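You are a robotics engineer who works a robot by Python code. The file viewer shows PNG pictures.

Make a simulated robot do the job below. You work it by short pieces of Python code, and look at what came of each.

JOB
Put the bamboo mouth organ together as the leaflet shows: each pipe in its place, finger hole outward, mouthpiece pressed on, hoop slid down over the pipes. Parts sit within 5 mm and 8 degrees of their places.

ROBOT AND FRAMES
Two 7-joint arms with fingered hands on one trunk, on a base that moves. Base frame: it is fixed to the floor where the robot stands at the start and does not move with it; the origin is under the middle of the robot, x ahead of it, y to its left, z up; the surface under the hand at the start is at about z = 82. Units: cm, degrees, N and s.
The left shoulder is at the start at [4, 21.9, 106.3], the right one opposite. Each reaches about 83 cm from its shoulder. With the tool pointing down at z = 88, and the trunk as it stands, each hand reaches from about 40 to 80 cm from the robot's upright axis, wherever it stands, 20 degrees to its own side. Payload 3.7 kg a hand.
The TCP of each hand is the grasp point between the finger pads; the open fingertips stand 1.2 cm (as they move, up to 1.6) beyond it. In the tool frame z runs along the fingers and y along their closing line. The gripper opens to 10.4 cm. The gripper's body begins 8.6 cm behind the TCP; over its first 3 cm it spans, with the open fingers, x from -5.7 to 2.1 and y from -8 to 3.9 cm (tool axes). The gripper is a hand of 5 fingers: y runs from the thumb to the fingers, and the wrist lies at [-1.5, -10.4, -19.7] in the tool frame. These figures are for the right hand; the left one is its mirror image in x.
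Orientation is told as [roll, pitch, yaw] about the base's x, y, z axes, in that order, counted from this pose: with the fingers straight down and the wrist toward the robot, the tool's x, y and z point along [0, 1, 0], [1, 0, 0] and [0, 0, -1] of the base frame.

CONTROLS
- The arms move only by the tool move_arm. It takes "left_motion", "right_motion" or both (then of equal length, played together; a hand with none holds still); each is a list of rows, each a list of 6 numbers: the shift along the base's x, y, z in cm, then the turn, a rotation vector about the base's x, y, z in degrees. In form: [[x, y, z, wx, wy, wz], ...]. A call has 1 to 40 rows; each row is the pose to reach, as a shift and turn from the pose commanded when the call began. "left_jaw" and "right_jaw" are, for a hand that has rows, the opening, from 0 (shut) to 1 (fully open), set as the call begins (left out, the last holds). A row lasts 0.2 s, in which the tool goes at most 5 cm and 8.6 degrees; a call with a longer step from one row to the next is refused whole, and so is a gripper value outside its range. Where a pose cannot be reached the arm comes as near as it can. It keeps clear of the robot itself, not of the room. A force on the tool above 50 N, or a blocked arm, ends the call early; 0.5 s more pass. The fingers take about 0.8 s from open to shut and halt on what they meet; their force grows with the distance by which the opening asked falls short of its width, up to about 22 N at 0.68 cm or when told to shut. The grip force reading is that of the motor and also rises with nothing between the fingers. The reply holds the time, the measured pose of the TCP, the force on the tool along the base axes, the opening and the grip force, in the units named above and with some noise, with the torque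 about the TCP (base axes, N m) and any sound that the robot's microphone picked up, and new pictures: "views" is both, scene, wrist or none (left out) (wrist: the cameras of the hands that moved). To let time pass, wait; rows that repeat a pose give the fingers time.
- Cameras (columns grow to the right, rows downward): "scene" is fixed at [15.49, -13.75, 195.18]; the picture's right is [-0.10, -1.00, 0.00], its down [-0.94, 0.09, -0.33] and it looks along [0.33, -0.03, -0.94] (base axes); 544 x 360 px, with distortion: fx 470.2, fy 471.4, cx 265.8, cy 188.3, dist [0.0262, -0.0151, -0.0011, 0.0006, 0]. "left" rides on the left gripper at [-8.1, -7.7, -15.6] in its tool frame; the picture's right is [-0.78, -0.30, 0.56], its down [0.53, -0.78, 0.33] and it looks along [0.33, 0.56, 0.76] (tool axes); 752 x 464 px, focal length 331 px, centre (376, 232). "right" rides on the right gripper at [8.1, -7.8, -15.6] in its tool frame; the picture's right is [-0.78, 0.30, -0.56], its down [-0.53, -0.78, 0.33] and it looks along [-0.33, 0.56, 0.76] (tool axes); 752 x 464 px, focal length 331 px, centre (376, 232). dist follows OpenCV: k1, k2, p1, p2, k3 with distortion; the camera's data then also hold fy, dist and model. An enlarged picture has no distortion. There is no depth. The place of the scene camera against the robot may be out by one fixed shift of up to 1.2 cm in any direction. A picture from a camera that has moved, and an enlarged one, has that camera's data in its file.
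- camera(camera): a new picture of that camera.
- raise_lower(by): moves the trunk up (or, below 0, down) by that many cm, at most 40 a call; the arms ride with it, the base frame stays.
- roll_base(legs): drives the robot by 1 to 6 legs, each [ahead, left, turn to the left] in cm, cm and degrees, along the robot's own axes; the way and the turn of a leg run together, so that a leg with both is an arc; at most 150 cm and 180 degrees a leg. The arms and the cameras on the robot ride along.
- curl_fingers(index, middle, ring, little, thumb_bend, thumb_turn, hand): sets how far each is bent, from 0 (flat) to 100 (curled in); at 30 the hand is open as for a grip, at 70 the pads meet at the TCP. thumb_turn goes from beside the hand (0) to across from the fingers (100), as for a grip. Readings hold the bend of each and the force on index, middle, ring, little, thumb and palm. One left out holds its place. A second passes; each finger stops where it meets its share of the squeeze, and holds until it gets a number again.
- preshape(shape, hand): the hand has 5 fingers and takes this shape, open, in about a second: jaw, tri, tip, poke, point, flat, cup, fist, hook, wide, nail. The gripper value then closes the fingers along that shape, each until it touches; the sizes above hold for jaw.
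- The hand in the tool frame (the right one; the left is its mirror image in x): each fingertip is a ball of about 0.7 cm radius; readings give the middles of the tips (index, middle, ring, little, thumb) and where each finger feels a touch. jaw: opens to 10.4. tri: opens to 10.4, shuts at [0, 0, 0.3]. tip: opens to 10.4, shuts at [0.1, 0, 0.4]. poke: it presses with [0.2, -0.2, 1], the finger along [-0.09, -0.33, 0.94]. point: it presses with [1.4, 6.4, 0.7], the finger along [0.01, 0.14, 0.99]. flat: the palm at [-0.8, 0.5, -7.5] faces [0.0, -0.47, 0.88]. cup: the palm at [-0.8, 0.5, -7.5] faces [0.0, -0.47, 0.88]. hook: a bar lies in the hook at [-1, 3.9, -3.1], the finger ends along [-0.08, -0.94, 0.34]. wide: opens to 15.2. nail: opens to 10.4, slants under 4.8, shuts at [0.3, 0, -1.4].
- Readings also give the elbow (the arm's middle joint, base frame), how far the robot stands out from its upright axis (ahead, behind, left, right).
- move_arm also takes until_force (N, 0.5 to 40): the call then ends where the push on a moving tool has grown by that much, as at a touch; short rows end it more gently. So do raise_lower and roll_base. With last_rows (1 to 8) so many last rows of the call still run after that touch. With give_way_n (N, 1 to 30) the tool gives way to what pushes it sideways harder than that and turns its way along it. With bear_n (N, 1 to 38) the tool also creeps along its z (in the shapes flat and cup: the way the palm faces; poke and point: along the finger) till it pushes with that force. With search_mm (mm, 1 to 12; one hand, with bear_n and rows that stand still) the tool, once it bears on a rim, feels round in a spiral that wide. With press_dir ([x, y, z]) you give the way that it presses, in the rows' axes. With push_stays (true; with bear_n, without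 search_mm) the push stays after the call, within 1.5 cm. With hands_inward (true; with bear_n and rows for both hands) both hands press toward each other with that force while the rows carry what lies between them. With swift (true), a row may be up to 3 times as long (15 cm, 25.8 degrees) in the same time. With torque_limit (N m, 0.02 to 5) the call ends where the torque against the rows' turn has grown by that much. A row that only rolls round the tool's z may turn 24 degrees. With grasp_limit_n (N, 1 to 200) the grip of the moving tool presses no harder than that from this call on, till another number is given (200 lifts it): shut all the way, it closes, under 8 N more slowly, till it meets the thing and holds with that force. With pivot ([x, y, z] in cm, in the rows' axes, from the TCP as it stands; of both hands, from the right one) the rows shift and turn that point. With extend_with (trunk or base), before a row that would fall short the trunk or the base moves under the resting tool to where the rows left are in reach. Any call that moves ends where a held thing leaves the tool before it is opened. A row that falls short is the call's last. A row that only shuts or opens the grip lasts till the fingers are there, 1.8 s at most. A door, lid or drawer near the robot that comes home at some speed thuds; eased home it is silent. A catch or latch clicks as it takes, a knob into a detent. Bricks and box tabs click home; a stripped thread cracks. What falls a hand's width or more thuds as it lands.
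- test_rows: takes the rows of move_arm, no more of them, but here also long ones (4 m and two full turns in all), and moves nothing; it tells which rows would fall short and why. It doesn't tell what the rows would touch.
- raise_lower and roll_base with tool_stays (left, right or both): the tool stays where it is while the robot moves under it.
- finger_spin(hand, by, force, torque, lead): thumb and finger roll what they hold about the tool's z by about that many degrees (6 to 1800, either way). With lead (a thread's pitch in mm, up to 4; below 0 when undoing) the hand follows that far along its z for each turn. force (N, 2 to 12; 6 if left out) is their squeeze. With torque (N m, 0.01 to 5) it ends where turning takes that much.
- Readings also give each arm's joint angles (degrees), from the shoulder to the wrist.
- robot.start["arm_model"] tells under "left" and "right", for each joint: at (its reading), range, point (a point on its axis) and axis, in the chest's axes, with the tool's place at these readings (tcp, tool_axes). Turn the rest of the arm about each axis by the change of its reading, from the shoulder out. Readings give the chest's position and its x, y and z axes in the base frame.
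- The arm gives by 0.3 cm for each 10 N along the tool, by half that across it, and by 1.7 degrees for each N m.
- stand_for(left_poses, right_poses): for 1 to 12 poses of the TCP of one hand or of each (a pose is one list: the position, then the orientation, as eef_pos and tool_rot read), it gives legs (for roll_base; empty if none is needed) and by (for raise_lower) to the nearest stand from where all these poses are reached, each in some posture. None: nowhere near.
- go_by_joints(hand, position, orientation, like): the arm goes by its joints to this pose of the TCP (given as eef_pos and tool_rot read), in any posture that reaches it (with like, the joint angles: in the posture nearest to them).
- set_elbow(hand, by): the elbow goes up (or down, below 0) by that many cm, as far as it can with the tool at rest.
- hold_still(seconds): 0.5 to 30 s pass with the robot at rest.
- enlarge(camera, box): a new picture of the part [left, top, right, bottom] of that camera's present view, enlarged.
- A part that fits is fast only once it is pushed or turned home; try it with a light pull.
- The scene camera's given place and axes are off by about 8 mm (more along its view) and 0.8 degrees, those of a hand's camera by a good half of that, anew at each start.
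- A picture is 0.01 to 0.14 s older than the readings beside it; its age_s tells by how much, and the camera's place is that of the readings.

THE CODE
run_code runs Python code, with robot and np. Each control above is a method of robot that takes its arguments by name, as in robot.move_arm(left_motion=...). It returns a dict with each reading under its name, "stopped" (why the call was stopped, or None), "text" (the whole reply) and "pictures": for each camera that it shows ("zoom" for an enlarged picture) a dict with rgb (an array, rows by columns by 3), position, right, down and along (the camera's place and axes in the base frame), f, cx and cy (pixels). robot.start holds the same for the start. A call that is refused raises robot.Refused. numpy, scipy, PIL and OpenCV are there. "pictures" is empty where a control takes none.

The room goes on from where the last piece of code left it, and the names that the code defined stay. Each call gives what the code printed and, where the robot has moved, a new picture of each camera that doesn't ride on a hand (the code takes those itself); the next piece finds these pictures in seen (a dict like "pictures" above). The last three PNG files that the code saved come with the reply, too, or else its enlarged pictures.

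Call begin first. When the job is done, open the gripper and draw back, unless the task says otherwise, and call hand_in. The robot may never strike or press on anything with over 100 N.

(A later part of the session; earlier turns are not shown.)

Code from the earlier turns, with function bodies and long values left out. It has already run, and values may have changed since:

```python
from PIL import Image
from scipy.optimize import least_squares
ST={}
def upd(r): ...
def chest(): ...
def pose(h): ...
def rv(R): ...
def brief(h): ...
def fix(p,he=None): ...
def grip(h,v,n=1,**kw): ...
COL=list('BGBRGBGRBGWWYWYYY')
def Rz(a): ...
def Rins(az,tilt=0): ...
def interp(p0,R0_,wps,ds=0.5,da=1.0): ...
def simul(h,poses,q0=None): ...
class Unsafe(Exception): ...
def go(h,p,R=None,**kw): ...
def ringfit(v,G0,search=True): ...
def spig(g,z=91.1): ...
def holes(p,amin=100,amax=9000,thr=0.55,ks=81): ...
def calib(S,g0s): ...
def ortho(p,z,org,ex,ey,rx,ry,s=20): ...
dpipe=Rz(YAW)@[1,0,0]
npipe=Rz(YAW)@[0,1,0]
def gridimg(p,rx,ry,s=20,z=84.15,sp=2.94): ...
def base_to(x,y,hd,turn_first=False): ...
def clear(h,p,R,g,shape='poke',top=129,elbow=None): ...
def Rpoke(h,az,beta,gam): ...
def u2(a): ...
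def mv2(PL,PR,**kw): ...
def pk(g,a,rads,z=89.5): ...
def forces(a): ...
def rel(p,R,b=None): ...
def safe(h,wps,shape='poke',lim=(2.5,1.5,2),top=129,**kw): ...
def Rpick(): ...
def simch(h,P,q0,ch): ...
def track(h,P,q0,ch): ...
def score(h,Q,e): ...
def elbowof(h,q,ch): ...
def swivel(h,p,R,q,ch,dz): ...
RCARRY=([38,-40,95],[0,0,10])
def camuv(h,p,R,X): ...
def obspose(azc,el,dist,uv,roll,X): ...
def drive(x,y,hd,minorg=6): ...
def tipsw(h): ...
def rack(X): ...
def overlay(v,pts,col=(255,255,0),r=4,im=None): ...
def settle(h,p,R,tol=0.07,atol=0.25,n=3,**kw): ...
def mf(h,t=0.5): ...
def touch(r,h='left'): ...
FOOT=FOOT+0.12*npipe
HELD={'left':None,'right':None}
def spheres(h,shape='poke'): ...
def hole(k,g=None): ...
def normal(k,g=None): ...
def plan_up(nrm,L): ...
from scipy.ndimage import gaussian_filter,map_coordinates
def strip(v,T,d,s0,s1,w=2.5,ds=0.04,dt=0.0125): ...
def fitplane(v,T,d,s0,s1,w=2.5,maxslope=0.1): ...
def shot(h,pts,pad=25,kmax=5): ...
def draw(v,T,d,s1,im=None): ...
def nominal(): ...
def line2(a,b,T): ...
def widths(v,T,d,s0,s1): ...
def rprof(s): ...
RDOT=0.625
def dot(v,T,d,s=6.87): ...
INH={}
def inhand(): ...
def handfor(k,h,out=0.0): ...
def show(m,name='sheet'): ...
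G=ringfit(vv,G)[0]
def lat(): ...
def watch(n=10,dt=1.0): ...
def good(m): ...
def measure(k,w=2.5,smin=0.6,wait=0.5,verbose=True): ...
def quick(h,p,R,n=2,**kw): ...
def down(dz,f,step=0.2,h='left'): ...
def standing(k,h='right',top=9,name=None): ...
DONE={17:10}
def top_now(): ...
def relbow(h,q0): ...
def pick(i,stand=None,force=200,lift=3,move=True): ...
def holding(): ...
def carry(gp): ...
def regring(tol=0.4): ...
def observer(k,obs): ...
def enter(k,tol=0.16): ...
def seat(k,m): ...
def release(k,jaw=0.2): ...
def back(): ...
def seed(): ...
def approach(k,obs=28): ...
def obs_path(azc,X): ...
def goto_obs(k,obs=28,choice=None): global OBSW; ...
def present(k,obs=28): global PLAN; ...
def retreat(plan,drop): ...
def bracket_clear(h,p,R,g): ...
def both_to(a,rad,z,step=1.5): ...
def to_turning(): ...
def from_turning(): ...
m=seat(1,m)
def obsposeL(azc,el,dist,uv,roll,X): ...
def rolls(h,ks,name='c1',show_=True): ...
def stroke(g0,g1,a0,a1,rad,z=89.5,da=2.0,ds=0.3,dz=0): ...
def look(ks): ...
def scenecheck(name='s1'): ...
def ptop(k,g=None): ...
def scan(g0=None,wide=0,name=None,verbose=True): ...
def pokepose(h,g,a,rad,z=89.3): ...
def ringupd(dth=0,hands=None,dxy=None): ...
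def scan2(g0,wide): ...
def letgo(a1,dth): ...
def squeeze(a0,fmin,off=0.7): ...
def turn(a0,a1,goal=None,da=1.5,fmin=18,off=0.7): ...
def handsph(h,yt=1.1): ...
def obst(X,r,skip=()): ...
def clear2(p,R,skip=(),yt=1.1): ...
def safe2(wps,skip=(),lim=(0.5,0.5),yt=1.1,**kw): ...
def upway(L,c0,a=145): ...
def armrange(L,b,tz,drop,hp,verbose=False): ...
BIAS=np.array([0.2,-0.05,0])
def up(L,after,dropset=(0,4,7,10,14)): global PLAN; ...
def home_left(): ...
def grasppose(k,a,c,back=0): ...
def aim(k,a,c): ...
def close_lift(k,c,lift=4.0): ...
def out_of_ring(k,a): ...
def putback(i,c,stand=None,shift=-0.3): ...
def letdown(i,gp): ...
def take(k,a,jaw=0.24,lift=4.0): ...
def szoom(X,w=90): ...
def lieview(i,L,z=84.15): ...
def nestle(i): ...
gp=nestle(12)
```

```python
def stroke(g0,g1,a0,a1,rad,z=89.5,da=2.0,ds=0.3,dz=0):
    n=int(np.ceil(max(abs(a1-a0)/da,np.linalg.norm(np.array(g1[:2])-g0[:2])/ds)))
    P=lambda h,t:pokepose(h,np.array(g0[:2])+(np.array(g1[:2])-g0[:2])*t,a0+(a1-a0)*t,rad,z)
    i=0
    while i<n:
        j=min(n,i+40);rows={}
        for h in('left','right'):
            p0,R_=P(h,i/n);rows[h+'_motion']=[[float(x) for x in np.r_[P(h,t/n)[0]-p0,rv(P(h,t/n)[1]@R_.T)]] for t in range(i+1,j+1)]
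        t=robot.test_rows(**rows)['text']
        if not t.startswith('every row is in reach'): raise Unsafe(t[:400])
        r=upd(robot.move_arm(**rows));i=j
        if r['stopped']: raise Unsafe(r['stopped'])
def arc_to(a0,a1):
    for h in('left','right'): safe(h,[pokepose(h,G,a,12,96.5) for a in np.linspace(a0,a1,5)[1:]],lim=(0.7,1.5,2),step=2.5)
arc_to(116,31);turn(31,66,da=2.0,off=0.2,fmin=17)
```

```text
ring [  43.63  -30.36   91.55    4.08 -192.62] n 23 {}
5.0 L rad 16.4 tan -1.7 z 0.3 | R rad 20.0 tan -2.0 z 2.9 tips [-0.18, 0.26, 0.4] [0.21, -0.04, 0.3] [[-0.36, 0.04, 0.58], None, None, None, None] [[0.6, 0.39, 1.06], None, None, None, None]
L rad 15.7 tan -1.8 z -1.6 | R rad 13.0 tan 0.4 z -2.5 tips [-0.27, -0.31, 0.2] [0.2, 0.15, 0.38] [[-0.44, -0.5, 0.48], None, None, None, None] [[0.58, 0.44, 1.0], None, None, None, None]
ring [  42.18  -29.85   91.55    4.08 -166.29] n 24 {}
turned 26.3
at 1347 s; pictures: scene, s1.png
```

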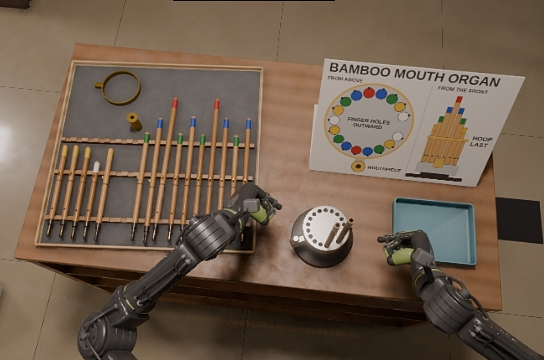

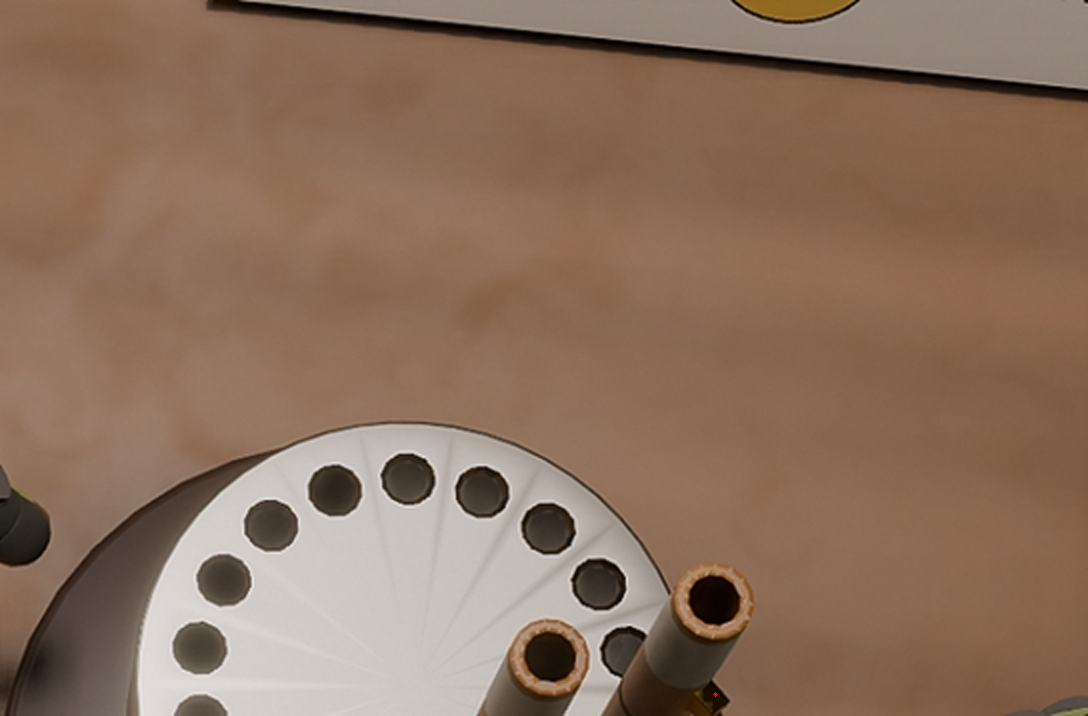

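```python
acur=66
for it in range(3):
    rem=-90-G[4]
    if rem<4: break
    b=(G[4]-90)%360;a0=min(b-56,62);a1=a0+min(42,rem/0.75)
    arc_to(acur,a0);turn(a0,a1,da=2.0,off=0.8 if G[0]<44 else 0.3,fmin=17);acur=a1
```

```text
ring [  42.18  -29.85   91.55    4.08 -166.28] n 25 {}
4.8 L rad 17.4 tan 1.8 z -0.3 | R rad 21.6 tan -5.9 z 3.1 tips [-0.16, 0.04, 0.37] [0.22, -0.06, 0.29] [[-0.34, 0.22, 0.81], None, None, None, None] [[0.48, 0.42, 0.96], None, None, None, None]
L rad 7.9 tan 7.2 z 3.3 | R rad 11.1 tan -2.3 z 0.0 tips [-0.26, -0.68, 0.0] [0.16, 0.41, 0.34] [[-0.62, -0.32, 0.86], None, None, None, None] [[0.4, 0.68, 1.18], None, None, None, None]
ring [  44.03  -29.61   91.55    4.08 -136.73] n 34 {}
turned 29.6
ring [  44.03  -29.61   91.55    4.08 -136.75] n 26 {}
4.8 L rad 16.0 tan 3.1 z 0.6 | R rad 18.1 tan -3.7 z 0.8 tips [-0.13, 0.21, 0.3] [0.2, -0.11, 0.3] [[-0.53, 0.4, 0.97], None, None, None, None] [[0.5, 0.17, 0.92], None, None, None, None]
L rad 15.8 tan -6.5 z 3.4 | R rad 17.7 tan -6.3 z -1.8 tips [-0.22, -0.01, 0.33] [0.22, 0.11, 0.35] [[-0.48, 0.19, 0.86], None, None, None, None] [[0.55, 0.15, 0.74], None, None, None, None]
ring [  43.86  -29.72   91.55    4.08 -105.66] n 29 {}
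turned 31.1
ring [  43.86  -29.72   91.55    4.08 -105.67] n 29 {}
4.8 L rad 19.9 tan 4.7 z 0.9 | R rad 19.7 tan -4.2 z 1.7 tips [-0.26, 0.09, 0.34] [0.25, 0.03, 0.25] [[-0.49, 0.37, 0.94], None, None, None, None] [[0.5, 0.41, 0.97], None, None, None, None]
L rad 13.3 tan 1.6 z -1.4 | R rad 16.5 tan -5.3 z 2.4 tips [-0.45, -0.84, -0.09] [0.1, 0.53, 0.41] [[-0.72, -0.7, 0.78], None, None, None, None] [[0.4, 0.98, 1.12], None, None, None, None]
ring [ 44.88 -30.    91.55   4.08 -94.09] n 31 {}
turned 11.6
at 1427 s; pictures: scene, s1.png
```

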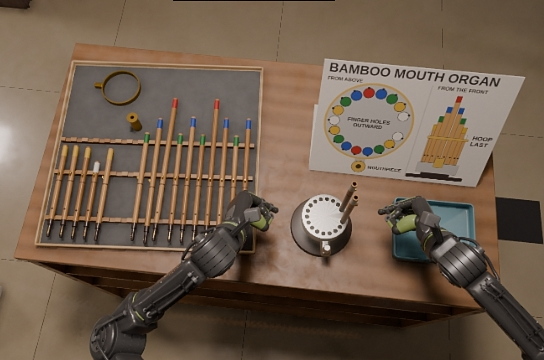

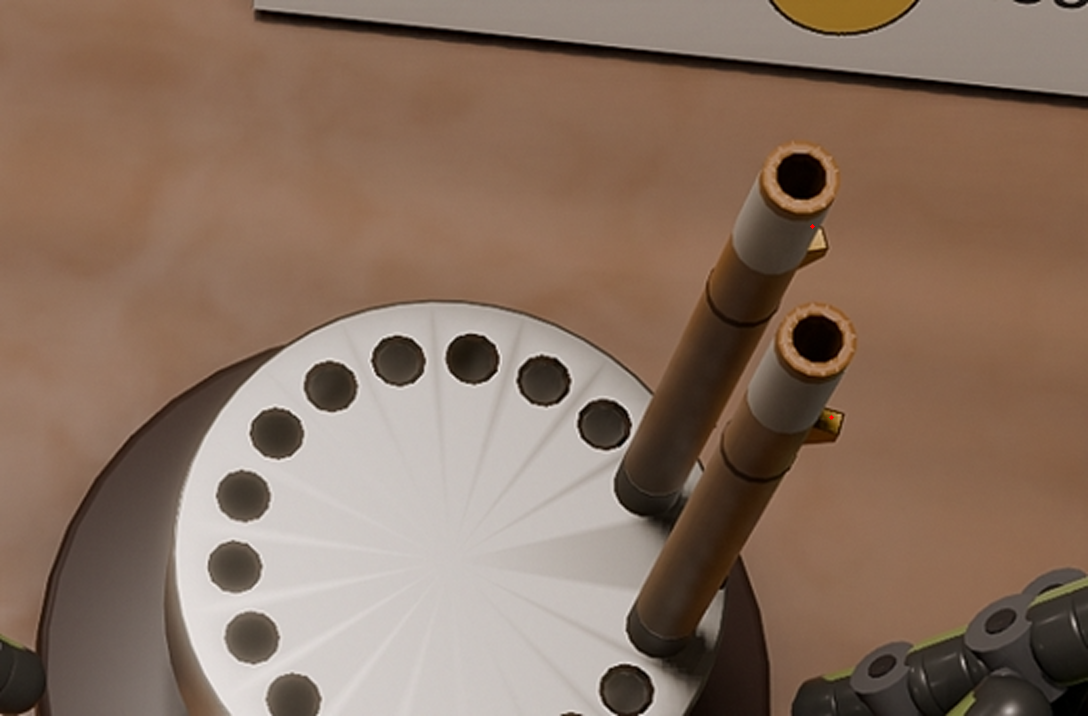

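```python
from_turning();INS=(-15,-15,-24);print(drive(*INS));ringupd()
def fitplane(v,T,d,s0,s1,w=2.5,maxslope=0.1,anchor=None):
    im,ok,S,Tt,n=strip(v,T,d,s0,s1,w);dt=Tt[1]-Tt[0]
    L=np.log(im+12);g=np.linalg.norm(gaussian_filter(L,(2,1.5,0),order=(0,1,0)),axis=2)*ok;g=np.tanh(g/0.06)
    r=rprof(S);idx=np.arange(len(Tt));rows=np.arange(len(S))[:,None]+0*idx
    a=map_coordinates(g,[rows,idx-r[:,None]/dt],order=1);b=map_coordinates(g,[rows,idx+r[:,None]/dt],order=1)
    sc=a+b+np.sqrt(a*b);good_=ok[:,len(Tt)//2];Sg=S[good_];sc=sc[good_];sm=Sg.mean();best=(-1,0,0)
    for m in np.arange(-maxslope,maxslope,0.024/max(2,(Sg[-1]-Sg[0]))):
        p=map_coordinates(sc[::2],[np.arange(len(Sg[::2]))[:,None]+0*idx,idx+(m*(Sg[::2]-sm)/dt)[:,None]],order=1).mean(0)
        if anchor: p=np.where(np.abs(Tt+m*(anchor[0]-sm))<anchor[1],p,-1)
        p=gaussian_filter(p,1.2);j=p.argmax()
        if p[j]>best[0]: best=(p[j],Tt[j],m)
    _,c,m=best;P=[T+s*d+(c+m*(s-sm))*n for s in(Sg[0],Sg[-1])]
    o=fix(v)['position'];N=np.cross(P[0]-o,P[1]-o);N/=np.linalg.norm(N)
    return dict(o=o,N=N,P=P,s=(Sg[0],Sg[-1]),score=round(float(best[0]),2),c=c,m=m)
def collar(v,T,d):
    im,ok,S,Tt,n=strip(v,T,d,2.6,5.6,0.25,0.0125,0.025);f=np.log(im[...,0].mean(1)+5)-np.log(im[...,2].mean(1)+5);g=gaussian_filter(f,3,order=1);j=g.argmax()
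    o=fix(v)['position'];u=T+S[j]*d-o;u/=np.linalg.norm(u);return S[j]-0.6*(u@d)/np.sqrt(1-(u@d)**2),g[j]
def wrap(a): return (a+180)%360-180
def measure(k,w=2.5,smin=0.6,wait=0.5,verbose=True):
    if wait: upd(robot.hold_still(seconds=wait))
    T,d=inhand();L=HELD['left'];p,R=pose('left');gpt=p+R@[0,0,0.35];d=(gpt-T)/np.linalg.norm(gpt-T)
    vr=shot('right',[T+(smin-0.8)*d,T+8.5*d,hole(k)]);vl=shot('left',[T+(L-2)*d,T+max(L-17,0)*d],pad=35)
    pl=fitplane(vl,T,d,max(L-17,smin),L-3.5,2.0,0.13,(L,0.4));pr=fitplane(vr,T,d,smin,9,w,0.1,(L,0.9))
    def f(x):
        A=np.r_[x[:2],T[2]];D=np.r_[x[2:4],1];o=[]
        for q,sg in((pr,(0.02,0.04)),(pl,(0.08,0.08))):
            for s_,g_ in zip(q['s'],sg): o.append(q['N']@(A+s_*D-q['o'])/g_)
        return np.r_[o,((A+(gpt[2]-A[2])*D)-gpt)[:2]/0.15]
    s=least_squares(f,np.r_[T[:2],d[:2]]);T2=np.r_[s.x[:2],T[2]];d2=np.r_[s.x[2:],1];d2/=np.linalg.norm(d2)
    fa=np.degrees(np.arctan2(*(R@INH['f'])[1::-1]))
    def own(v,q):
        view=np.degrees(np.arctan2(*(q['o']-T2)[1::-1]))
        if abs(wrap(view-fa))>50: return None
        X=T2+6.87*d2;x=dot(v,T2-q['N']*(q['N']@(X-q['o'])),d2)
        return x if x and abs(wrap(x['az']-fa))<25 and abs(x['s']-6.87)<0.9 else None
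    dr=own(vr,pr);dl=own(vl,pl) if L-6.87<16.5 else None
    sc_,gc=collar(vr,T2,d2)
    if dr: T2=T2+(dr['s']-6.87)*d2
    elif abs(sc_-4.25)<0.8: T2=T2+(sc_-4.25)*d2
    azs=[(wrap(x['az']-fa),wt*(1-(x['t']/RDOT)**2)) for x,wt in((dr,1),(dl,0.5)) if x];az=(fa+np.average([a for a,_ in azs],weights=[b for _,b in azs])) if azs else None
    m=dict(T=T2,d=d2,az=az,vr=vr,vl=vl,pr=pr,pl=pl,dr=dr,dl=dl,res=s.fun);m['ok']=good(m)
    if m['ok']:
        INH['T']=R.T@(T2-p);INH['d']=R.T@d2
        if az is not None: INH['f']=R.T@u2(az)
    e=T2-hole(k);n_=normal(k);m['e']=e;m['dot']=(az if az is not None else fa)%360
    if verbose: print(f"{'ok ' if m['ok'] else 'BAD'} rad {e@u2(n_):.2f} tan {e@u2(n_+90):.2f} z {e[2]:.2f} tilt {np.degrees(d2[:2]).round(1)} dot {m['dot']:.1f}{'' if az is not None else '(dr)'} sc {pr['score']:.1f} {pl['score']:.1f} res {np.abs(s.fun).max():.1f} collar {sc_:.2f} dots {dr and (dr['az'],dr['s'])} {dl and dl['az']}")
    return m
def setphi(phi): INH['f']=Rins(0).T@u2(180+phi)
def inhand():
    p,R=pose('left')
    if 'T' not in INH: return nominal()
    return p+R@INH['T'],R@INH['d']
def handfor(X,dotaz):
    """hand pose that holds the pipe plumb with its tip at X and its finger hole toward dotaz"""
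    L=HELD['left'];T,d=(INH['T'],INH['d']) if 'T' in INH else (np.array([-L,0,.35]),np.array([1.,0,0]))
    f=INH['f']-d*(INH['f']@d);f/=np.linalg.norm(f);A=np.c_[d,f,np.cross(d,f)];D=np.array([0,0,1.]);F=u2(dotaz);R=np.c_[D,F,np.cross(D,F)]@A.T
    return np.array(X)-R@T,R
print({k:round(normal(k)) for k in range(1,18)})
i=take(17,180,jaw=0.2);setphi(242-180);print(brief('left'))
X=np.r_[G[:2],93.3];safe2([handfor(X+1.5*u2(200),242),handfor(X+0.5*u2(86),202)],lim=(0.5,0.3),step=1.2);holding();print(brief('left'))
goto_obs(9,205-86);regring();m=measure(9);show(m)
```

```text
tip 2.99 [58.0, 93.0, 95.0, 96.0, 59.0, 100.0] [[-0.03, 2.23, 0.39], [0.84, -0.43, -4.69], [2.5, -0.66, -5.46], [3.62, -0.79, -6.19], [0.0, -2.32, 0.25]] [0.0, 0.0, 0.0, 0.1, 0.0, 0.0]
l p=[ 42.37  -0.58 100.03] rot=[0.0, 0.0, -43.1] F=[-1.2, -0.2, -0.3] open=2.99 gf=0.0 q=[75.3, 60.0, -47.2, 101.9, 83.1, -84.0, 7.8] stop=None r p=[ 15.   -63.89  95.12] rot=[0.2, -0.3, -3.2] F=[-0.3, 0.8, -0.4] open=0.0 gf=0.0 q=[97.7, 98.0, -82.8, 122.2, 87.6, -66.9, 15.6] stop=None
[-15.08, -14.88, -24.2]
ring [ 44.88 -30.    91.55   4.08 -94.09] n 27 {}
{1: 286, 2: 306, 3: 326, 4: 346, 5: 6, 6: 26, 7: 46, 8: 66, 9: 86, 10: 106, 11: 126, 12: 146, 13: 166, 14: 186, 15: 206, 16: 226, 17: 246}
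drops [(10, 0), (10, 4), (10, 7), (10, 10), (3, 14)]
grasp clearance 1.68
aim off 0.11 score 2.25
(array([0.02, 0.06, 0.04]), array([0.3, 0.2, 0.1]))
grip 0.57 21.9 ['left_touch: [[-0.05, 0.74, 0.42], -, -, -, [-0.02, -0.63, 0.34]]'] [-0.6, 0.3, 1.1]
down -4.04 of -4.0 F [-0.7, 0.4, 0.4] stop False []
l p=[ 43.18 -33.82 111.41] rot=[90.2, -0.3, -90.1] F=[-0.7, 0.4, 0.4] open=0.57 gf=21.9 q=[70.9, 23.8, -57.5, 111.5, 2.2, -70.2, -30.4] stop=None
Traceback (most recent call last):
  File "code114", line 62, in <module>
    X=np.r_[G[:2],93.3];safe2([handfor(X+1.5*u2(200),242),handfor(X+0.5*u2(86),202)],lim=(0.5,0.3),step=1.2);holding();print(brief('left'))
                        ~~~~~^^^^^^^^^^^^^^^^^^^^^^^^^^^^^^^^^^^^^^^^^^^^^^^^^^^^^^^^^^^^^^^^^^^^^^^^^^^^^^^
  File "code100", line 31, in safe2
    return mv('left',wps,**kw)
  File "code26", line 26, in mv
    if abs(q[5])<q6min and abs(q[5])<abs(ST[h+'_joint angles'][5])-2: raise Unsafe('near wrist singularity %s at %s'%(np.round(q),p))
                                                                      ^^^^^^^^^^^^^^^^^^^^^^^^^^^^^^^^^^^^^^^^^^^^^^^^^^^^^^^^^^^^^^^
Unsafe: near wrist singularity [ 82.  53. -68. 107.  67. -17. -68.] at [ 44.42 -29.46 112.1 ]
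at 1467 s; pictures: scene, s1.png, pick.png
```

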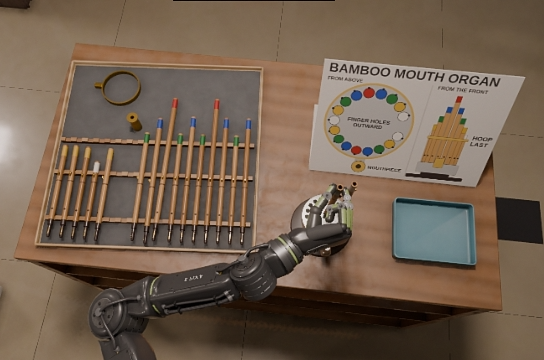

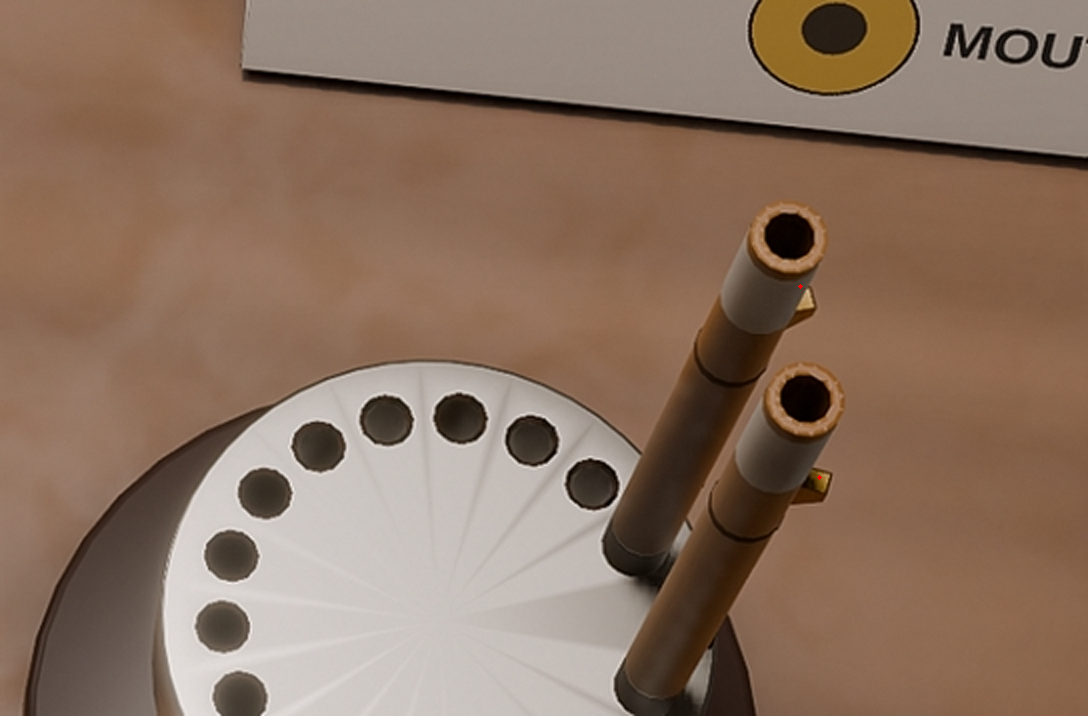

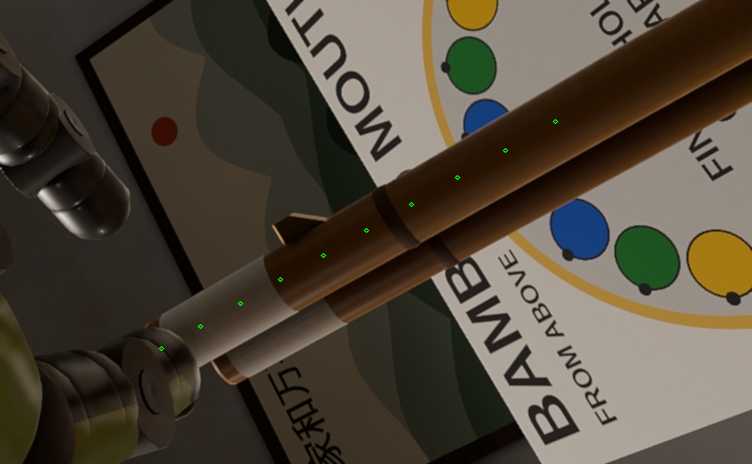

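```python
def pathscore(wps,dz=0):
    c0=pose('left');ch=chest();q=np.array(ST['left_joint angles'])
    if dz: q=swivel('left',*c0,q,ch,dz)
    Q,e=track('left',interp(*c0,list(wps),2,4),q,ch);E=np.array([elbowof('left',x,ch) for x in Q]);edge=E[:,0]-(34.6+0.207*E[:,1]);ec=np.hypot(np.maximum(-edge,0),np.maximum(E[:,2]-85,0)).min()-6.5
    return round(score('left',Q,e)) if ec>2 else -2
def elbow_fit(wps,need=14):
    s0=pathscore(wps)
    if s0>=need: return s0
    o=sorted([(pathscore(wps,dz)-0.2*abs(dz),dz) for dz in(-12,-9,-6,-3,0,3,6)],reverse=True);print('elbow',s0,o[:3])
    if o[0][0]<5: raise Unsafe('no posture')
    if o[0][1]:
        upd(robot.set_elbow(hand='left',by=o[0][1]));global PLAN;PLAN=(PLAN[0],PLAN[1]-o[0][1])
    return o[0][0]
print(brief('left'),ST['left_elbow'])
W=[handfor(X+0.5*u2(86),202)];elbow_fit(W+[handfor(hole(9),202),handfor(hole(9)-[0,0,3],172),grasppose(9,196,'W')],20);print(brief('left'),ST['left_elbow'])
safe2(W,lim=(0.5,0.3),step=1.2);holding();print(brief('left'))
goto_obs(9,205-86);regring();m=measure(9);show(m)
```

```text
l p=[ 43.86 -30.01 112.07] rot=[89.7, -0.1, -111.9] F=[0.5, 0.5, -0.9] open=0.57 gf=22.2 q=[70.7, 44.9, -53.8, 114.5, 33.6, -38.5, -44.1] stop=None [26.6, 13.58, 101.34]
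elbow -1 [(21.2, -9), (18.6, -12), (7.8, -6)]
l p=[ 43.86 -30.   112.03] rot=[90.1, 0.0, -112.1] F=[-0.4, 0.7, -0.2] open=0.57 gf=22.2 q=[53.8, 30.0, -29.0, 114.6, 39.1, -50.8, -69.1] stop=None [25.05, 7.56, 92.61]
l p=[ 44.6  -29.16 112.02] rot=[89.7, -0.1, -130.3] F=[0.3, 0.9, -1.0] open=0.57 gf=22.5 q=[56.8, 38.8, -29.4, 103.1, 84.6, -41.3, -102.4] stop=None
obs (-5, 0, (200, 210), array([ 2.8 , 11.76, 17.16]))
Traceback (most recent call last):
  File "code115", line 18, in <module>
    goto_obs(9,205-86);regring();m=measure(9);show(m)
    ~~~~~~~~^^^^^^^^^^
  File "code80", line 5, in goto_obs
    if o[0]<0: raise Unsafe('no observer path')
               ^^^^^^^^^^^^^^^^^^^^^^^^^^^^^^^^
Unsafe: no observer path
at 1470 s; pictures: scene
```

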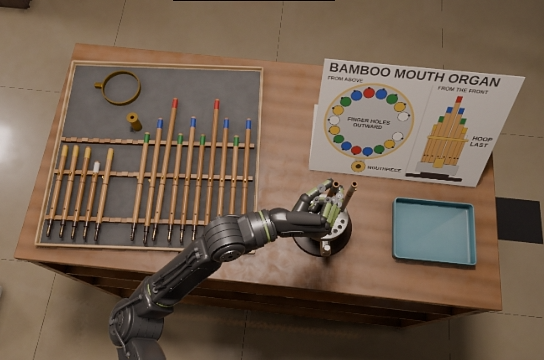

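```python
def obs_path(azc,X,dist=23):
    ch=chest();c0=pose('right');q0=np.array(ST['right_joint angles']);out=[]
    for roll in(0,-20):
        for uv in((200,210),(170,220)):
            W=[obspose(max(205,azc),33,29,uv,0,np.r_[G[:2],92.5]+4*u2(180))]
            if azc<190: W.append(obspose((205+azc)/2,33,dist+3,uv,roll/2,X))
            W.append(obspose(azc,33,dist,uv,roll,X));P=interp(*c0,W,3,6)
            Q,e=track('right',P,q0,ch);cl=np.min([clear('right',a,b,G) for a,b in P],0)
            out.append((round(score('right',Q,e)) if cl[0]>4 and cl[1]>1.6 else -5,roll,uv,cl,W))
    out.sort(key=lambda o:-min(o[0],22)-0.02*o[1]);return out
OBSW=None
def observe(azc,X=None,dist=25):
    global OBSW
    X=np.r_[G[:2],92.5] if X is None else X
    o=obs_path(azc,X,dist)[0];print('obs',o[:4])
    if o[0]<0: raise Unsafe('no observer path')
    OBSW=o[4];safe('right',OBSW,step=3,astep=6)
def unobserve():
    global OBSW
    if OBSW: safe('right',OBSW[-2::-1]+[rel(*RCARRY)],step=3.5,astep=7);OBSW=None
observe(205);regring();m=measure(9);show(m)
```

```text
obs (19, 0, (170, 220), array([ 8.8 , 11.36, 18.45]))
ring [ 44.85 -30.02  91.55   4.08 -94.11] n 13 err 0.17
ok  rad -2.77 tan -0.14 z 1.79 tilt [-0.6 -2. ] dot 201.5 sc 2.8 2.9 res 1.1 collar 4.47 dots (201.5, 7.05) None
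at 1475 s; pictures: scene, sheet.png
```

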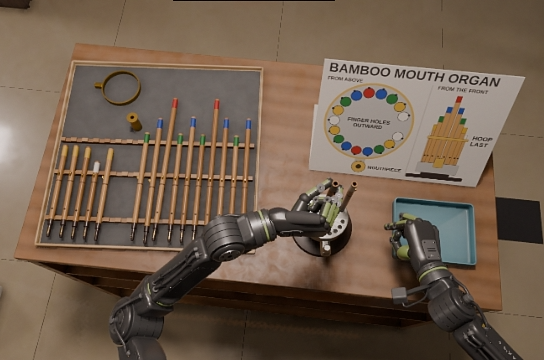

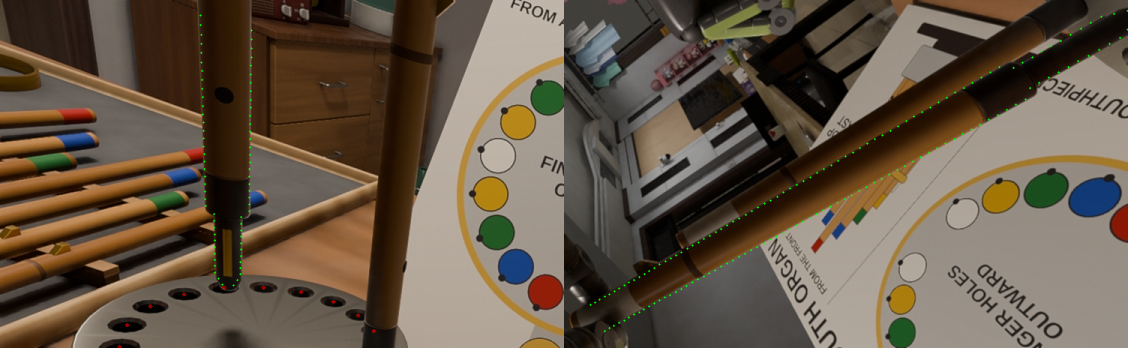

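```python
def enter(k,dotaz,side=-1,tol=0.16):
    m=measure(k)
    if not m['ok']: m=measure(k)
    if not m['ok']: show(m);raise Unsafe('bad fit')
    H=hole(k);safe2([handfor(H+[0,0,0.9]+1.6*side*u2(normal(k)),dotaz)],lim=(0.3,0.1),step=0.8,astep=3);m=measure(k,w=1.8)
    if not m['ok']: m=measure(k)
    if not m['ok']: show(m);raise Unsafe('bad fit')
    quick('left',*handfor(H+[0,0,0.5],dotaz),n=3)
    for it in range(9):
        m=measure(k,w=1.5)
        if not m['ok']: show(m);raise Unsafe('bad fit')
        if np.linalg.norm(m['e'][:2])<tol and m['e'][2]<0.75 and abs(wrap(m['dot']-dotaz))<3: break
        quick('left',*handfor(H+[0,0,0.45],dotaz))
    else: show(m);raise Unsafe('not aligned')
    r=down(m['e'][2]+1.2,3)
    m=measure(k,w=1.3,smin=1.8);show(m)
    if r['stopped'] or m['e'][2]>-0.75 or np.linalg.norm(m['e'][:2])>0.42: raise Unsafe('not in the hole')
    return m
def handaz(): return (np.degrees(np.arctan2(*(-pose('left')[1][:,2])[1::-1])))%360
def spin(k,delta,skip=None,yt=1.1,z=None):
    """turn the hand about the axis of hole k, keeping the grasp point on that axis"""
    p,R=pose('left');ax=hole(k)+BIAS;g=np.r_[ax[:2],(p+R@[0,0,0.35])[2] if z is None else z];n=max(1,int(np.ceil(abs(delta)/8)))
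    W=[]
    for j in range(1,n+1):
        Rj=Rz(delta*j/n)@R;W.append((g-Rj@[0,0,0.35],Rj))
    hl=HELD['left'];HELD['left']=None
    try: elbow_fit(W,10);safe2(W,skip=(k,),lim=(0.25,0),yt=yt,step=1.0,astep=4)
    finally: HELD['left']=hl
    e=settle('left',*W[-1],tol=0.1,atol=0.4,n=2);return delta-e[1][2]
def sit(k,depth_left):
    r=down(depth_left+0.35,2.5,0.15)
    if not r['stopped']: r=down(0.3,2,0.1)
    F=mf('left');zz=pose('left')[0][2]-(88.62+HELD['left']);print('seat force',F,'height vs nominal',round(zz,2))
    if zz>0.6: raise Unsafe('not seated')
def openup(jaw=0.24):
    grip('left',0.0,grasp_limit_n=4,n=5);grip('left',jaw);HELD['left']=None
DOT={1:271.}
m=enter(9,202);DONE[9]=i;d0=m['dot'];down(m['e'][2]+2.4,3);unobserve()
d0+=spin(9,110-handaz());sit(9,0.55);openup();DOT[9]=d0;print('dot now',d0,brief('left'))
```

```text
ok  rad -2.76 tan -0.15 z 1.79 tilt [-0.6 -2.1] dot 201.7 sc 2.9 2.9 res 1.1 collar 4.28 dots (201.7, 6.87) None
ok  rad -1.64 tan -0.03 z 0.93 tilt [-0.2 -0.3] dot 202.6 sc 2.8 2.9 res 1.1 collar 4.10 dots (202.6, 6.7) None
ok  rad -0.01 tan -0.05 z 0.51 tilt [-0.3  0.2] dot 202.4 sc 2.9 2.9 res 1.6 collar 4.31 dots (202.4, 6.9) None
down 1.86 of 1.7070442083362252 F [-0.1, 0.2, -1.1] stop False []
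ok  rad 0.08 tan -0.16 z -1.26 tilt [-0.5 -0.1] dot 203.1 sc 2.8 2.9 res 1.0 collar 4.16 dots (203.1, 6.76) None
down 1.28 of 1.1373622468569322 F [0.6, 0.9, -0.3] stop False []
down 0.37 of 0.9 F [0.2, -0.4, 0.9] stop True []
seat force [-0.23 -0.29  1.87] height vs nominal 0.0
dot now 173.60366407998046 l p=[ 45.21 -25.7  107.27] rot=[90.8, -2.0, -159.8] F=[0.0, 0.0, -0.4] open=2.31 gf=0.0 q=[56.2, 32.0, -18.3, 73.6, 123.7, -76.7, -146.2] stop=None
at 1497 s; pictures: scene, sheet.png
```

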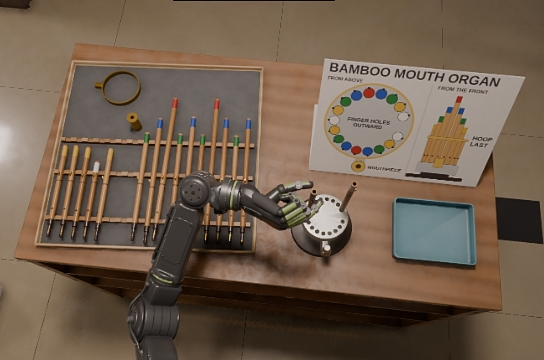

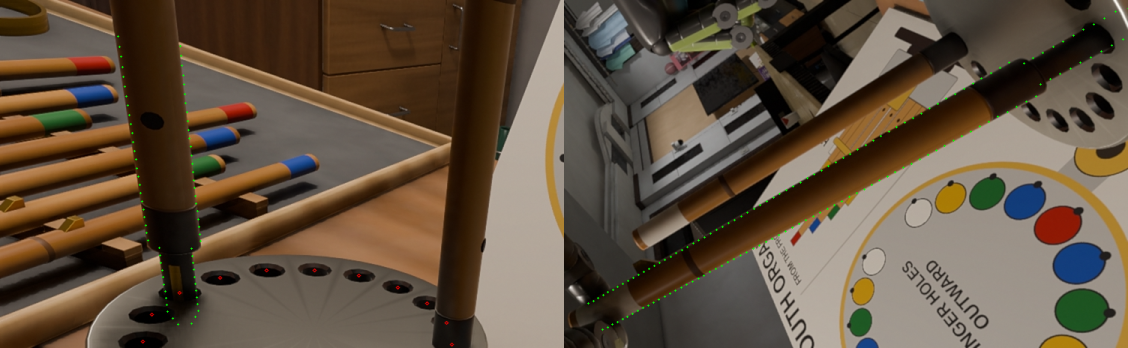

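```python
import time, inspect
names='pose brief go mv safe safe2 clear2 quick settle down grip drive elbow_fit pathscore Rins pick carry up seed lat observe unobserve regring measure show handfor enter spin handaz sit openup home_left grasppose aim take close_lift out_of_ring setphi holding ringupd standing rolls obsposeL'.split()
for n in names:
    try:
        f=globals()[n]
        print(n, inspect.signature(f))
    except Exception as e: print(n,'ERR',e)
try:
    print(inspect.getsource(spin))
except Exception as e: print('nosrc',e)
print(G,DONE,DOT,PLAN,HELD)
```

```text
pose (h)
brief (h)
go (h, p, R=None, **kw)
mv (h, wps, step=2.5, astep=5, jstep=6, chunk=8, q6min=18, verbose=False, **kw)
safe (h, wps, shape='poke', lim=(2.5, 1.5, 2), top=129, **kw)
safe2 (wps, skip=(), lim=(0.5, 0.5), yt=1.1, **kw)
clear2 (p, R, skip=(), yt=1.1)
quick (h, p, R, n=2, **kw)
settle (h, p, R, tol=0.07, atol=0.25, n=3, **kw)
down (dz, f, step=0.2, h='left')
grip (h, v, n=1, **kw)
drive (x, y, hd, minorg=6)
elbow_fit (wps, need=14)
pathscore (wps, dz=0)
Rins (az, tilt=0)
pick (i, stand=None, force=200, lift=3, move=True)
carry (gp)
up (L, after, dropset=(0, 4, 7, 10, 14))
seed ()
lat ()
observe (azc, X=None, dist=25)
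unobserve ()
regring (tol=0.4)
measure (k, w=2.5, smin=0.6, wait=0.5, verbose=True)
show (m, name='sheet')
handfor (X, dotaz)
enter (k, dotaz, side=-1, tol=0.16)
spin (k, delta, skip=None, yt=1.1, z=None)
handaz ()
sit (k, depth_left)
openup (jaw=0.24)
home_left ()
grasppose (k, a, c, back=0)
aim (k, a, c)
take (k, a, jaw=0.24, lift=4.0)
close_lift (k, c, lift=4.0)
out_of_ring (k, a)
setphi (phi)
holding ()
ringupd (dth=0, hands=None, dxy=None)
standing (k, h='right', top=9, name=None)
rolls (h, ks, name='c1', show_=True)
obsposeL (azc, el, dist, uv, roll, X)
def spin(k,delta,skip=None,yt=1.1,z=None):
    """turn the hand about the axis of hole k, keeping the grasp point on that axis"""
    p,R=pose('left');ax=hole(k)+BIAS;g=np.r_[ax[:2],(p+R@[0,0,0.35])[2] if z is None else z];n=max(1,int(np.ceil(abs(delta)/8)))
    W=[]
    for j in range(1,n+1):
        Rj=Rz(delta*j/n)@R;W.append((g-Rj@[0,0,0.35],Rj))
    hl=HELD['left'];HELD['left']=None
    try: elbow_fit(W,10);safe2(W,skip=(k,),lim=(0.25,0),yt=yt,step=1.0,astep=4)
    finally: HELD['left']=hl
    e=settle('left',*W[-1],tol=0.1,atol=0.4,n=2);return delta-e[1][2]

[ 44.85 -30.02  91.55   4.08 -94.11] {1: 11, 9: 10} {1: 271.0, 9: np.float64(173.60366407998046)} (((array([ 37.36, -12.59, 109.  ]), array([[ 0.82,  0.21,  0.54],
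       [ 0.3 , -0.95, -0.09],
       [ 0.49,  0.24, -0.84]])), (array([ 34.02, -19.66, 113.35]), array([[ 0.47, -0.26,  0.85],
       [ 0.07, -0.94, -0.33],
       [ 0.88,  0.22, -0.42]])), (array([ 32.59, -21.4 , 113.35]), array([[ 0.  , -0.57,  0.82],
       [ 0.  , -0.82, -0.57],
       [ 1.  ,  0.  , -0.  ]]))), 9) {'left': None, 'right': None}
at 1497 s; pictures: none, as the robot has not moved
```

```python
print(handaz(),ST['left_opening'],pose('left')[0])
d=spin(9,87.6,yt=1.95);print('open spin',d,handaz(),ST['left_joint angles'],ST['left_finger forces'],ST['left_contact_force'])
off,sc=aim(9,handaz(),'W')
ringupd()
```

```text
110.22792140964965 2.31 [ 45.21 -25.7  107.27]
open spin 87.89284529544456 198.12198702786637 [46.5, 11.1, -36.2, 115.2, -23.1, -76.1, -48.1] [0.1, 0.1, 0.1, 0.1, 0.1, 0.0] [0.3, 0.0, 0.3]
aim off 0.04 score 2.03
ring [ 44.89 -30.02  91.55   4.08 -94.18] n 7 {}
Traceback (most recent call last):
  File "code123", line 4, in <module>
    ringupd()
    ~~~~~~~^^
  File "code97", line 13, in ringupd
    if n<14: raise Unsafe('ring lost')
             ^^^^^^^^^^^^^^^^^^^^^^^^^
Unsafe: ring lost
at 1505 s; pictures: scene, pick.png, s1.png
```

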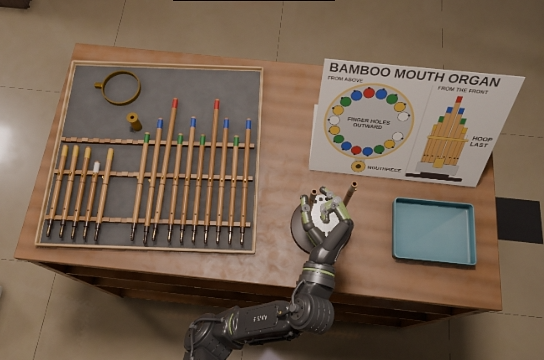

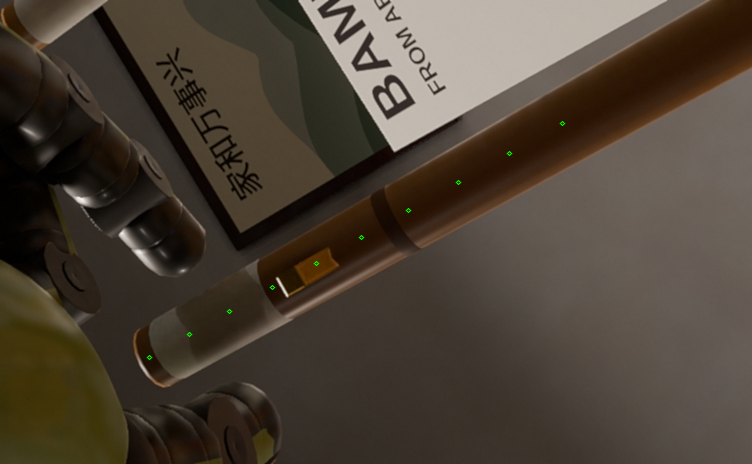

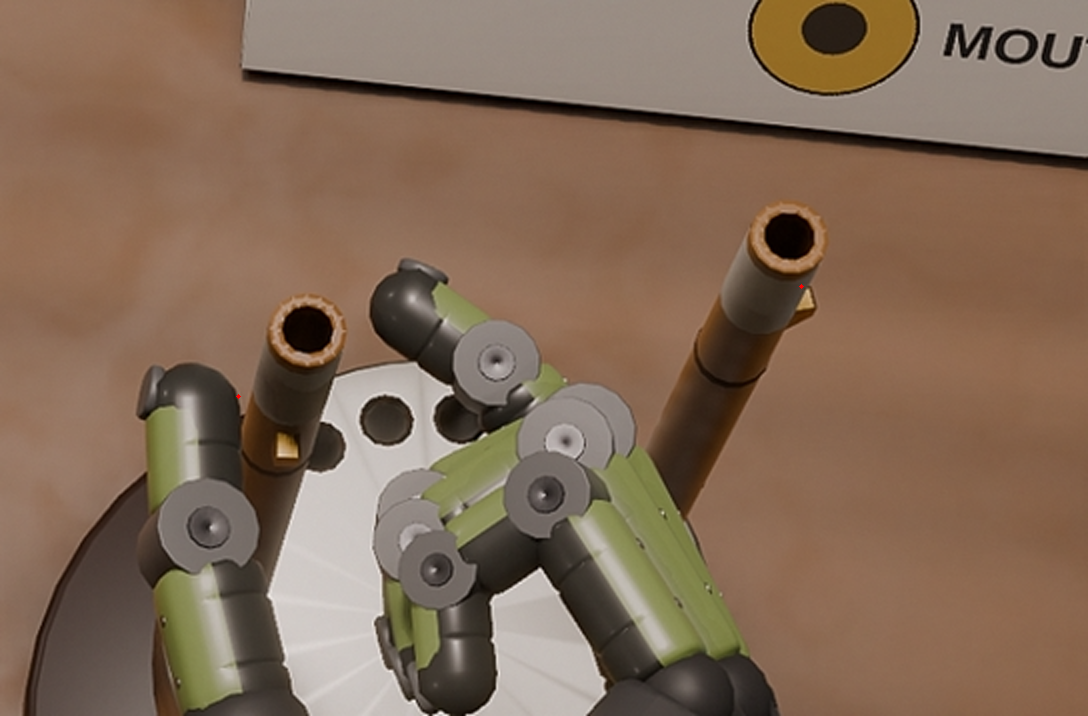

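```python
def twist(k,delta,jaw=0.24,yt=1.1):
    c=COL[DONE[k]];i=close_lift(k,c,0.35);DONE[k]=i
    try: d=spin(k,delta,yt=yt)
    finally: pass
    holding();print('twisted',round(d,1),'F',mf('left'));sit(k,0.35);openup(jaw);DOT[k]=(DOT[k]+d)%360;print('dot now',DOT[k],'want',normal(k));return d
twist(9,wrap(normal(9)-DOT[9]))
print(handaz())
try: ringupd()
except Unsafe as e: print(e)
```

```text
grip 0.58 22.0 ['left_touch: [[-0.13, 0.67, 0.29], -, -, -, [0.05, -0.63, 0.31]]'] [0.3, 0.4, 0.5]
down -0.41 of -0.35 F [-0.7, 0.2, -0.5] stop False []
elbow 3 [(20.4, -3), (13.8, -6), (13.2, -9)]
twisted -88.0 F [0.16 0.24 0.26]
down 0.47 of 0.7 F [-0.8, -0.1, 1.3] stop True []
seat force [0.18 0.33 0.55] height vs nominal -0.06
dot now 85.6036641533485 want 85.8926874909126
110.22687280143835
ring [ 44.88 -30.01  91.55   4.08 -94.27] n 19 {9: 2.8}
at 1523 s; pictures: scene, s1.png
```

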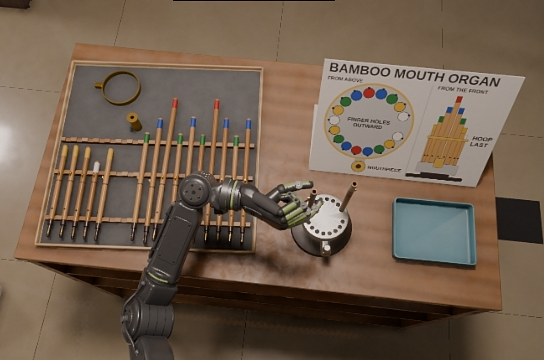

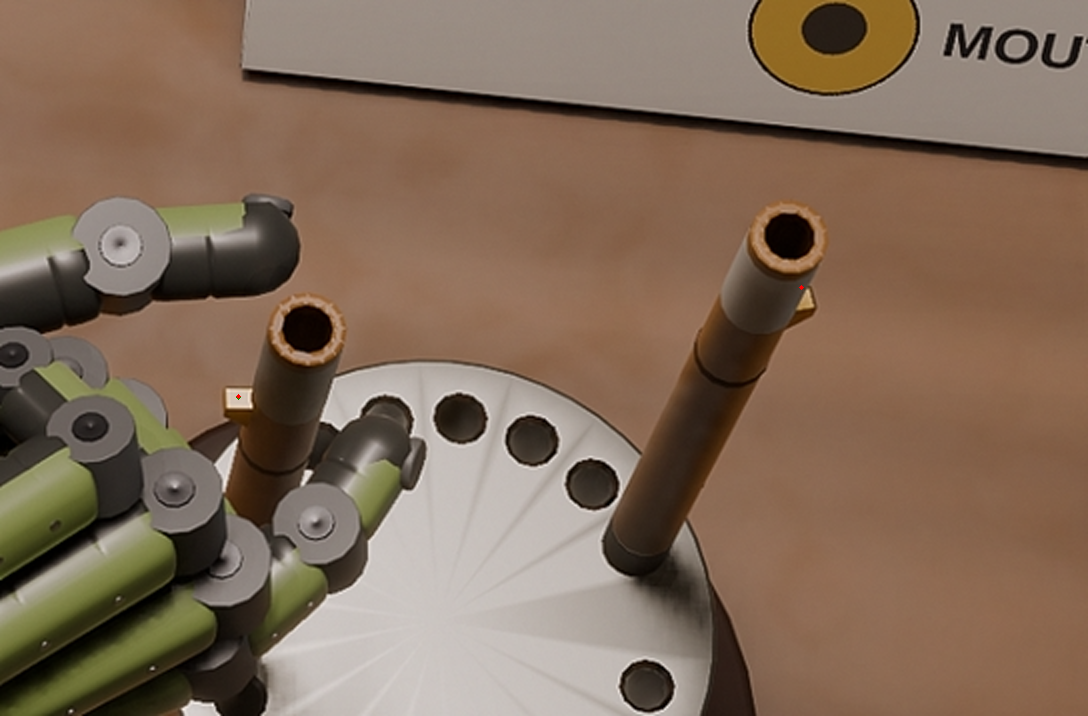

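```python
def hop(k,a,jaw=0.24,back=3.2,over=3.0,k0=None):
    """open hand from where it is to a stand-off from the top of pipe k"""
    c=COL[DONE[k]];p,R=pose('left');yt=0.7+5.2*jaw;zt=max(ptop(j)[2] for j in DONE)+over
    p1=p-2.5*R[:,2];pb,Rb=grasppose(k,a,c,back)
    W=[(p1,R),(np.r_[p1[:2],max(zt,p1[2])],R),(np.r_[pb[:2],max(zt,p1[2])],Rb),(pb,Rb)]
    elbow_fit(W+[grasppose(k,a,c)],10);safe2(W,yt=yt,lim=(0.3,0),step=2,astep=5)
    if abs(ST['left_opening']-10.4*jaw)>0.5: grip('left',jaw)
def slidein(k,a,jaw=0.24):
    c=COL[DONE[k]];yt=0.7+5.2*jaw;cl=clear2(*grasppose(k,a,c),(k,),yt)[0];print('grasp clearance',round(cl,2))
    if cl<0.15: raise Unsafe('grasp clearance')
    off,sc=aim(k,a,c)
    if sc<1.8 or abs(off)>0.35: raise Unsafe('aim')
    p,R=grasppose(k,a,c);p=p+off*u2(a+90);r=go('left',p,R,step=0.8,until_force=3)
    if r['stopped']: raise Unsafe('touched')
    print(settle('left',p,R))
hop(1,185);print(ST['left_joint angles'])
off,sc=aim(1,185,'W')
try: ringupd()
except Unsafe as e: print(e)
```

```text
[56.8, 13.3, -48.4, 110.5, -11.7, -73.1, -40.3]
aim off 0.09 score 2.22
ring [ 44.88 -30.01  91.55   4.08 -94.22] n 18 {9: 2.7}
at 1530 s; pictures: scene, pick.png, s1.png
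```

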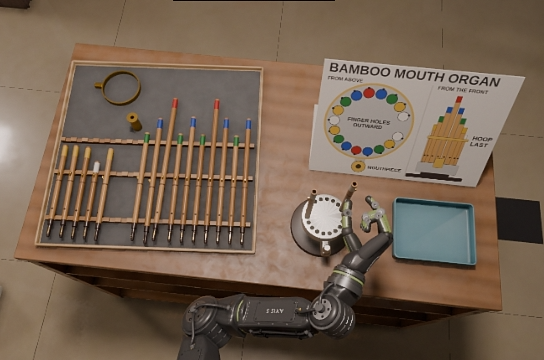

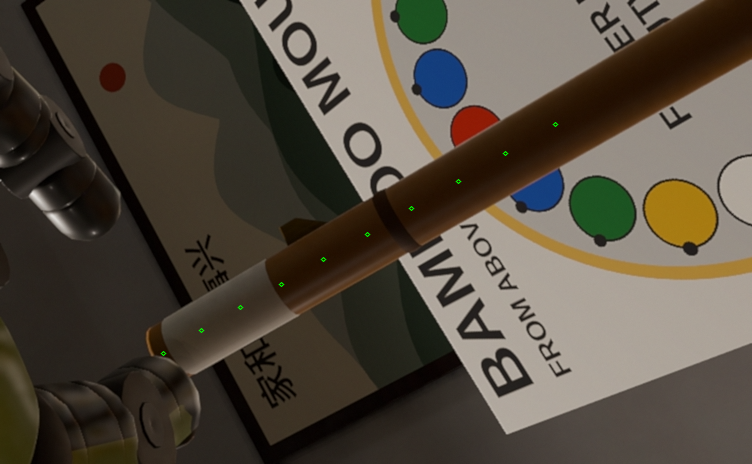

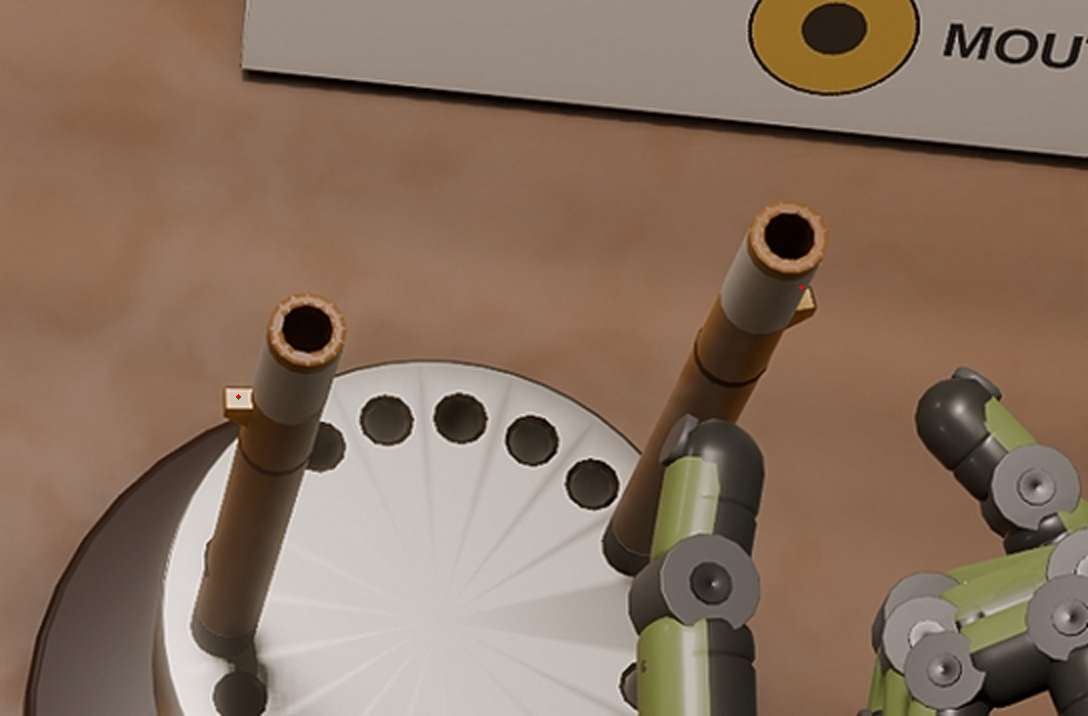

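```python
slidein(1,185)
twist(1,15)
p,R=pose('left');safe2([(p-3.5*R[:,2],R)],skip=(1,),yt=1.95,step=1.2)
try: ringupd()
except Unsafe as e: print(e)
```

```text
grasp clearance 3.65
aim off 0.1 score 2.23
(array([ 0.22, -0.2 , -0.08]), array([ 0.11, -0.09,  0.3 ]))
grip 0.74 21.8 ['left_touch: [[-0.05, 0.65, 0.41], -, -, -, [0.0, -0.47, 0.43]]'] [-0.3, 0.5, 1.0]
down -0.25 of -0.35 F [-0.4, 0.4, 1.0] stop False []
twisted 15.0 F [ 0.25  0.08 -0.36]
down 0.38 of 0.7 F [0.3, 0.8, 0.7] stop True []
seat force [-0.04  0.07  1.13] height vs nominal 0.11
dot now 286.0 want 285.78402820988674
ring [ 44.88 -30.01  91.55   4.08 -94.21] n 21 {9: 2.7}
at 1547 s; pictures: scene, pick.png, s1.png
```

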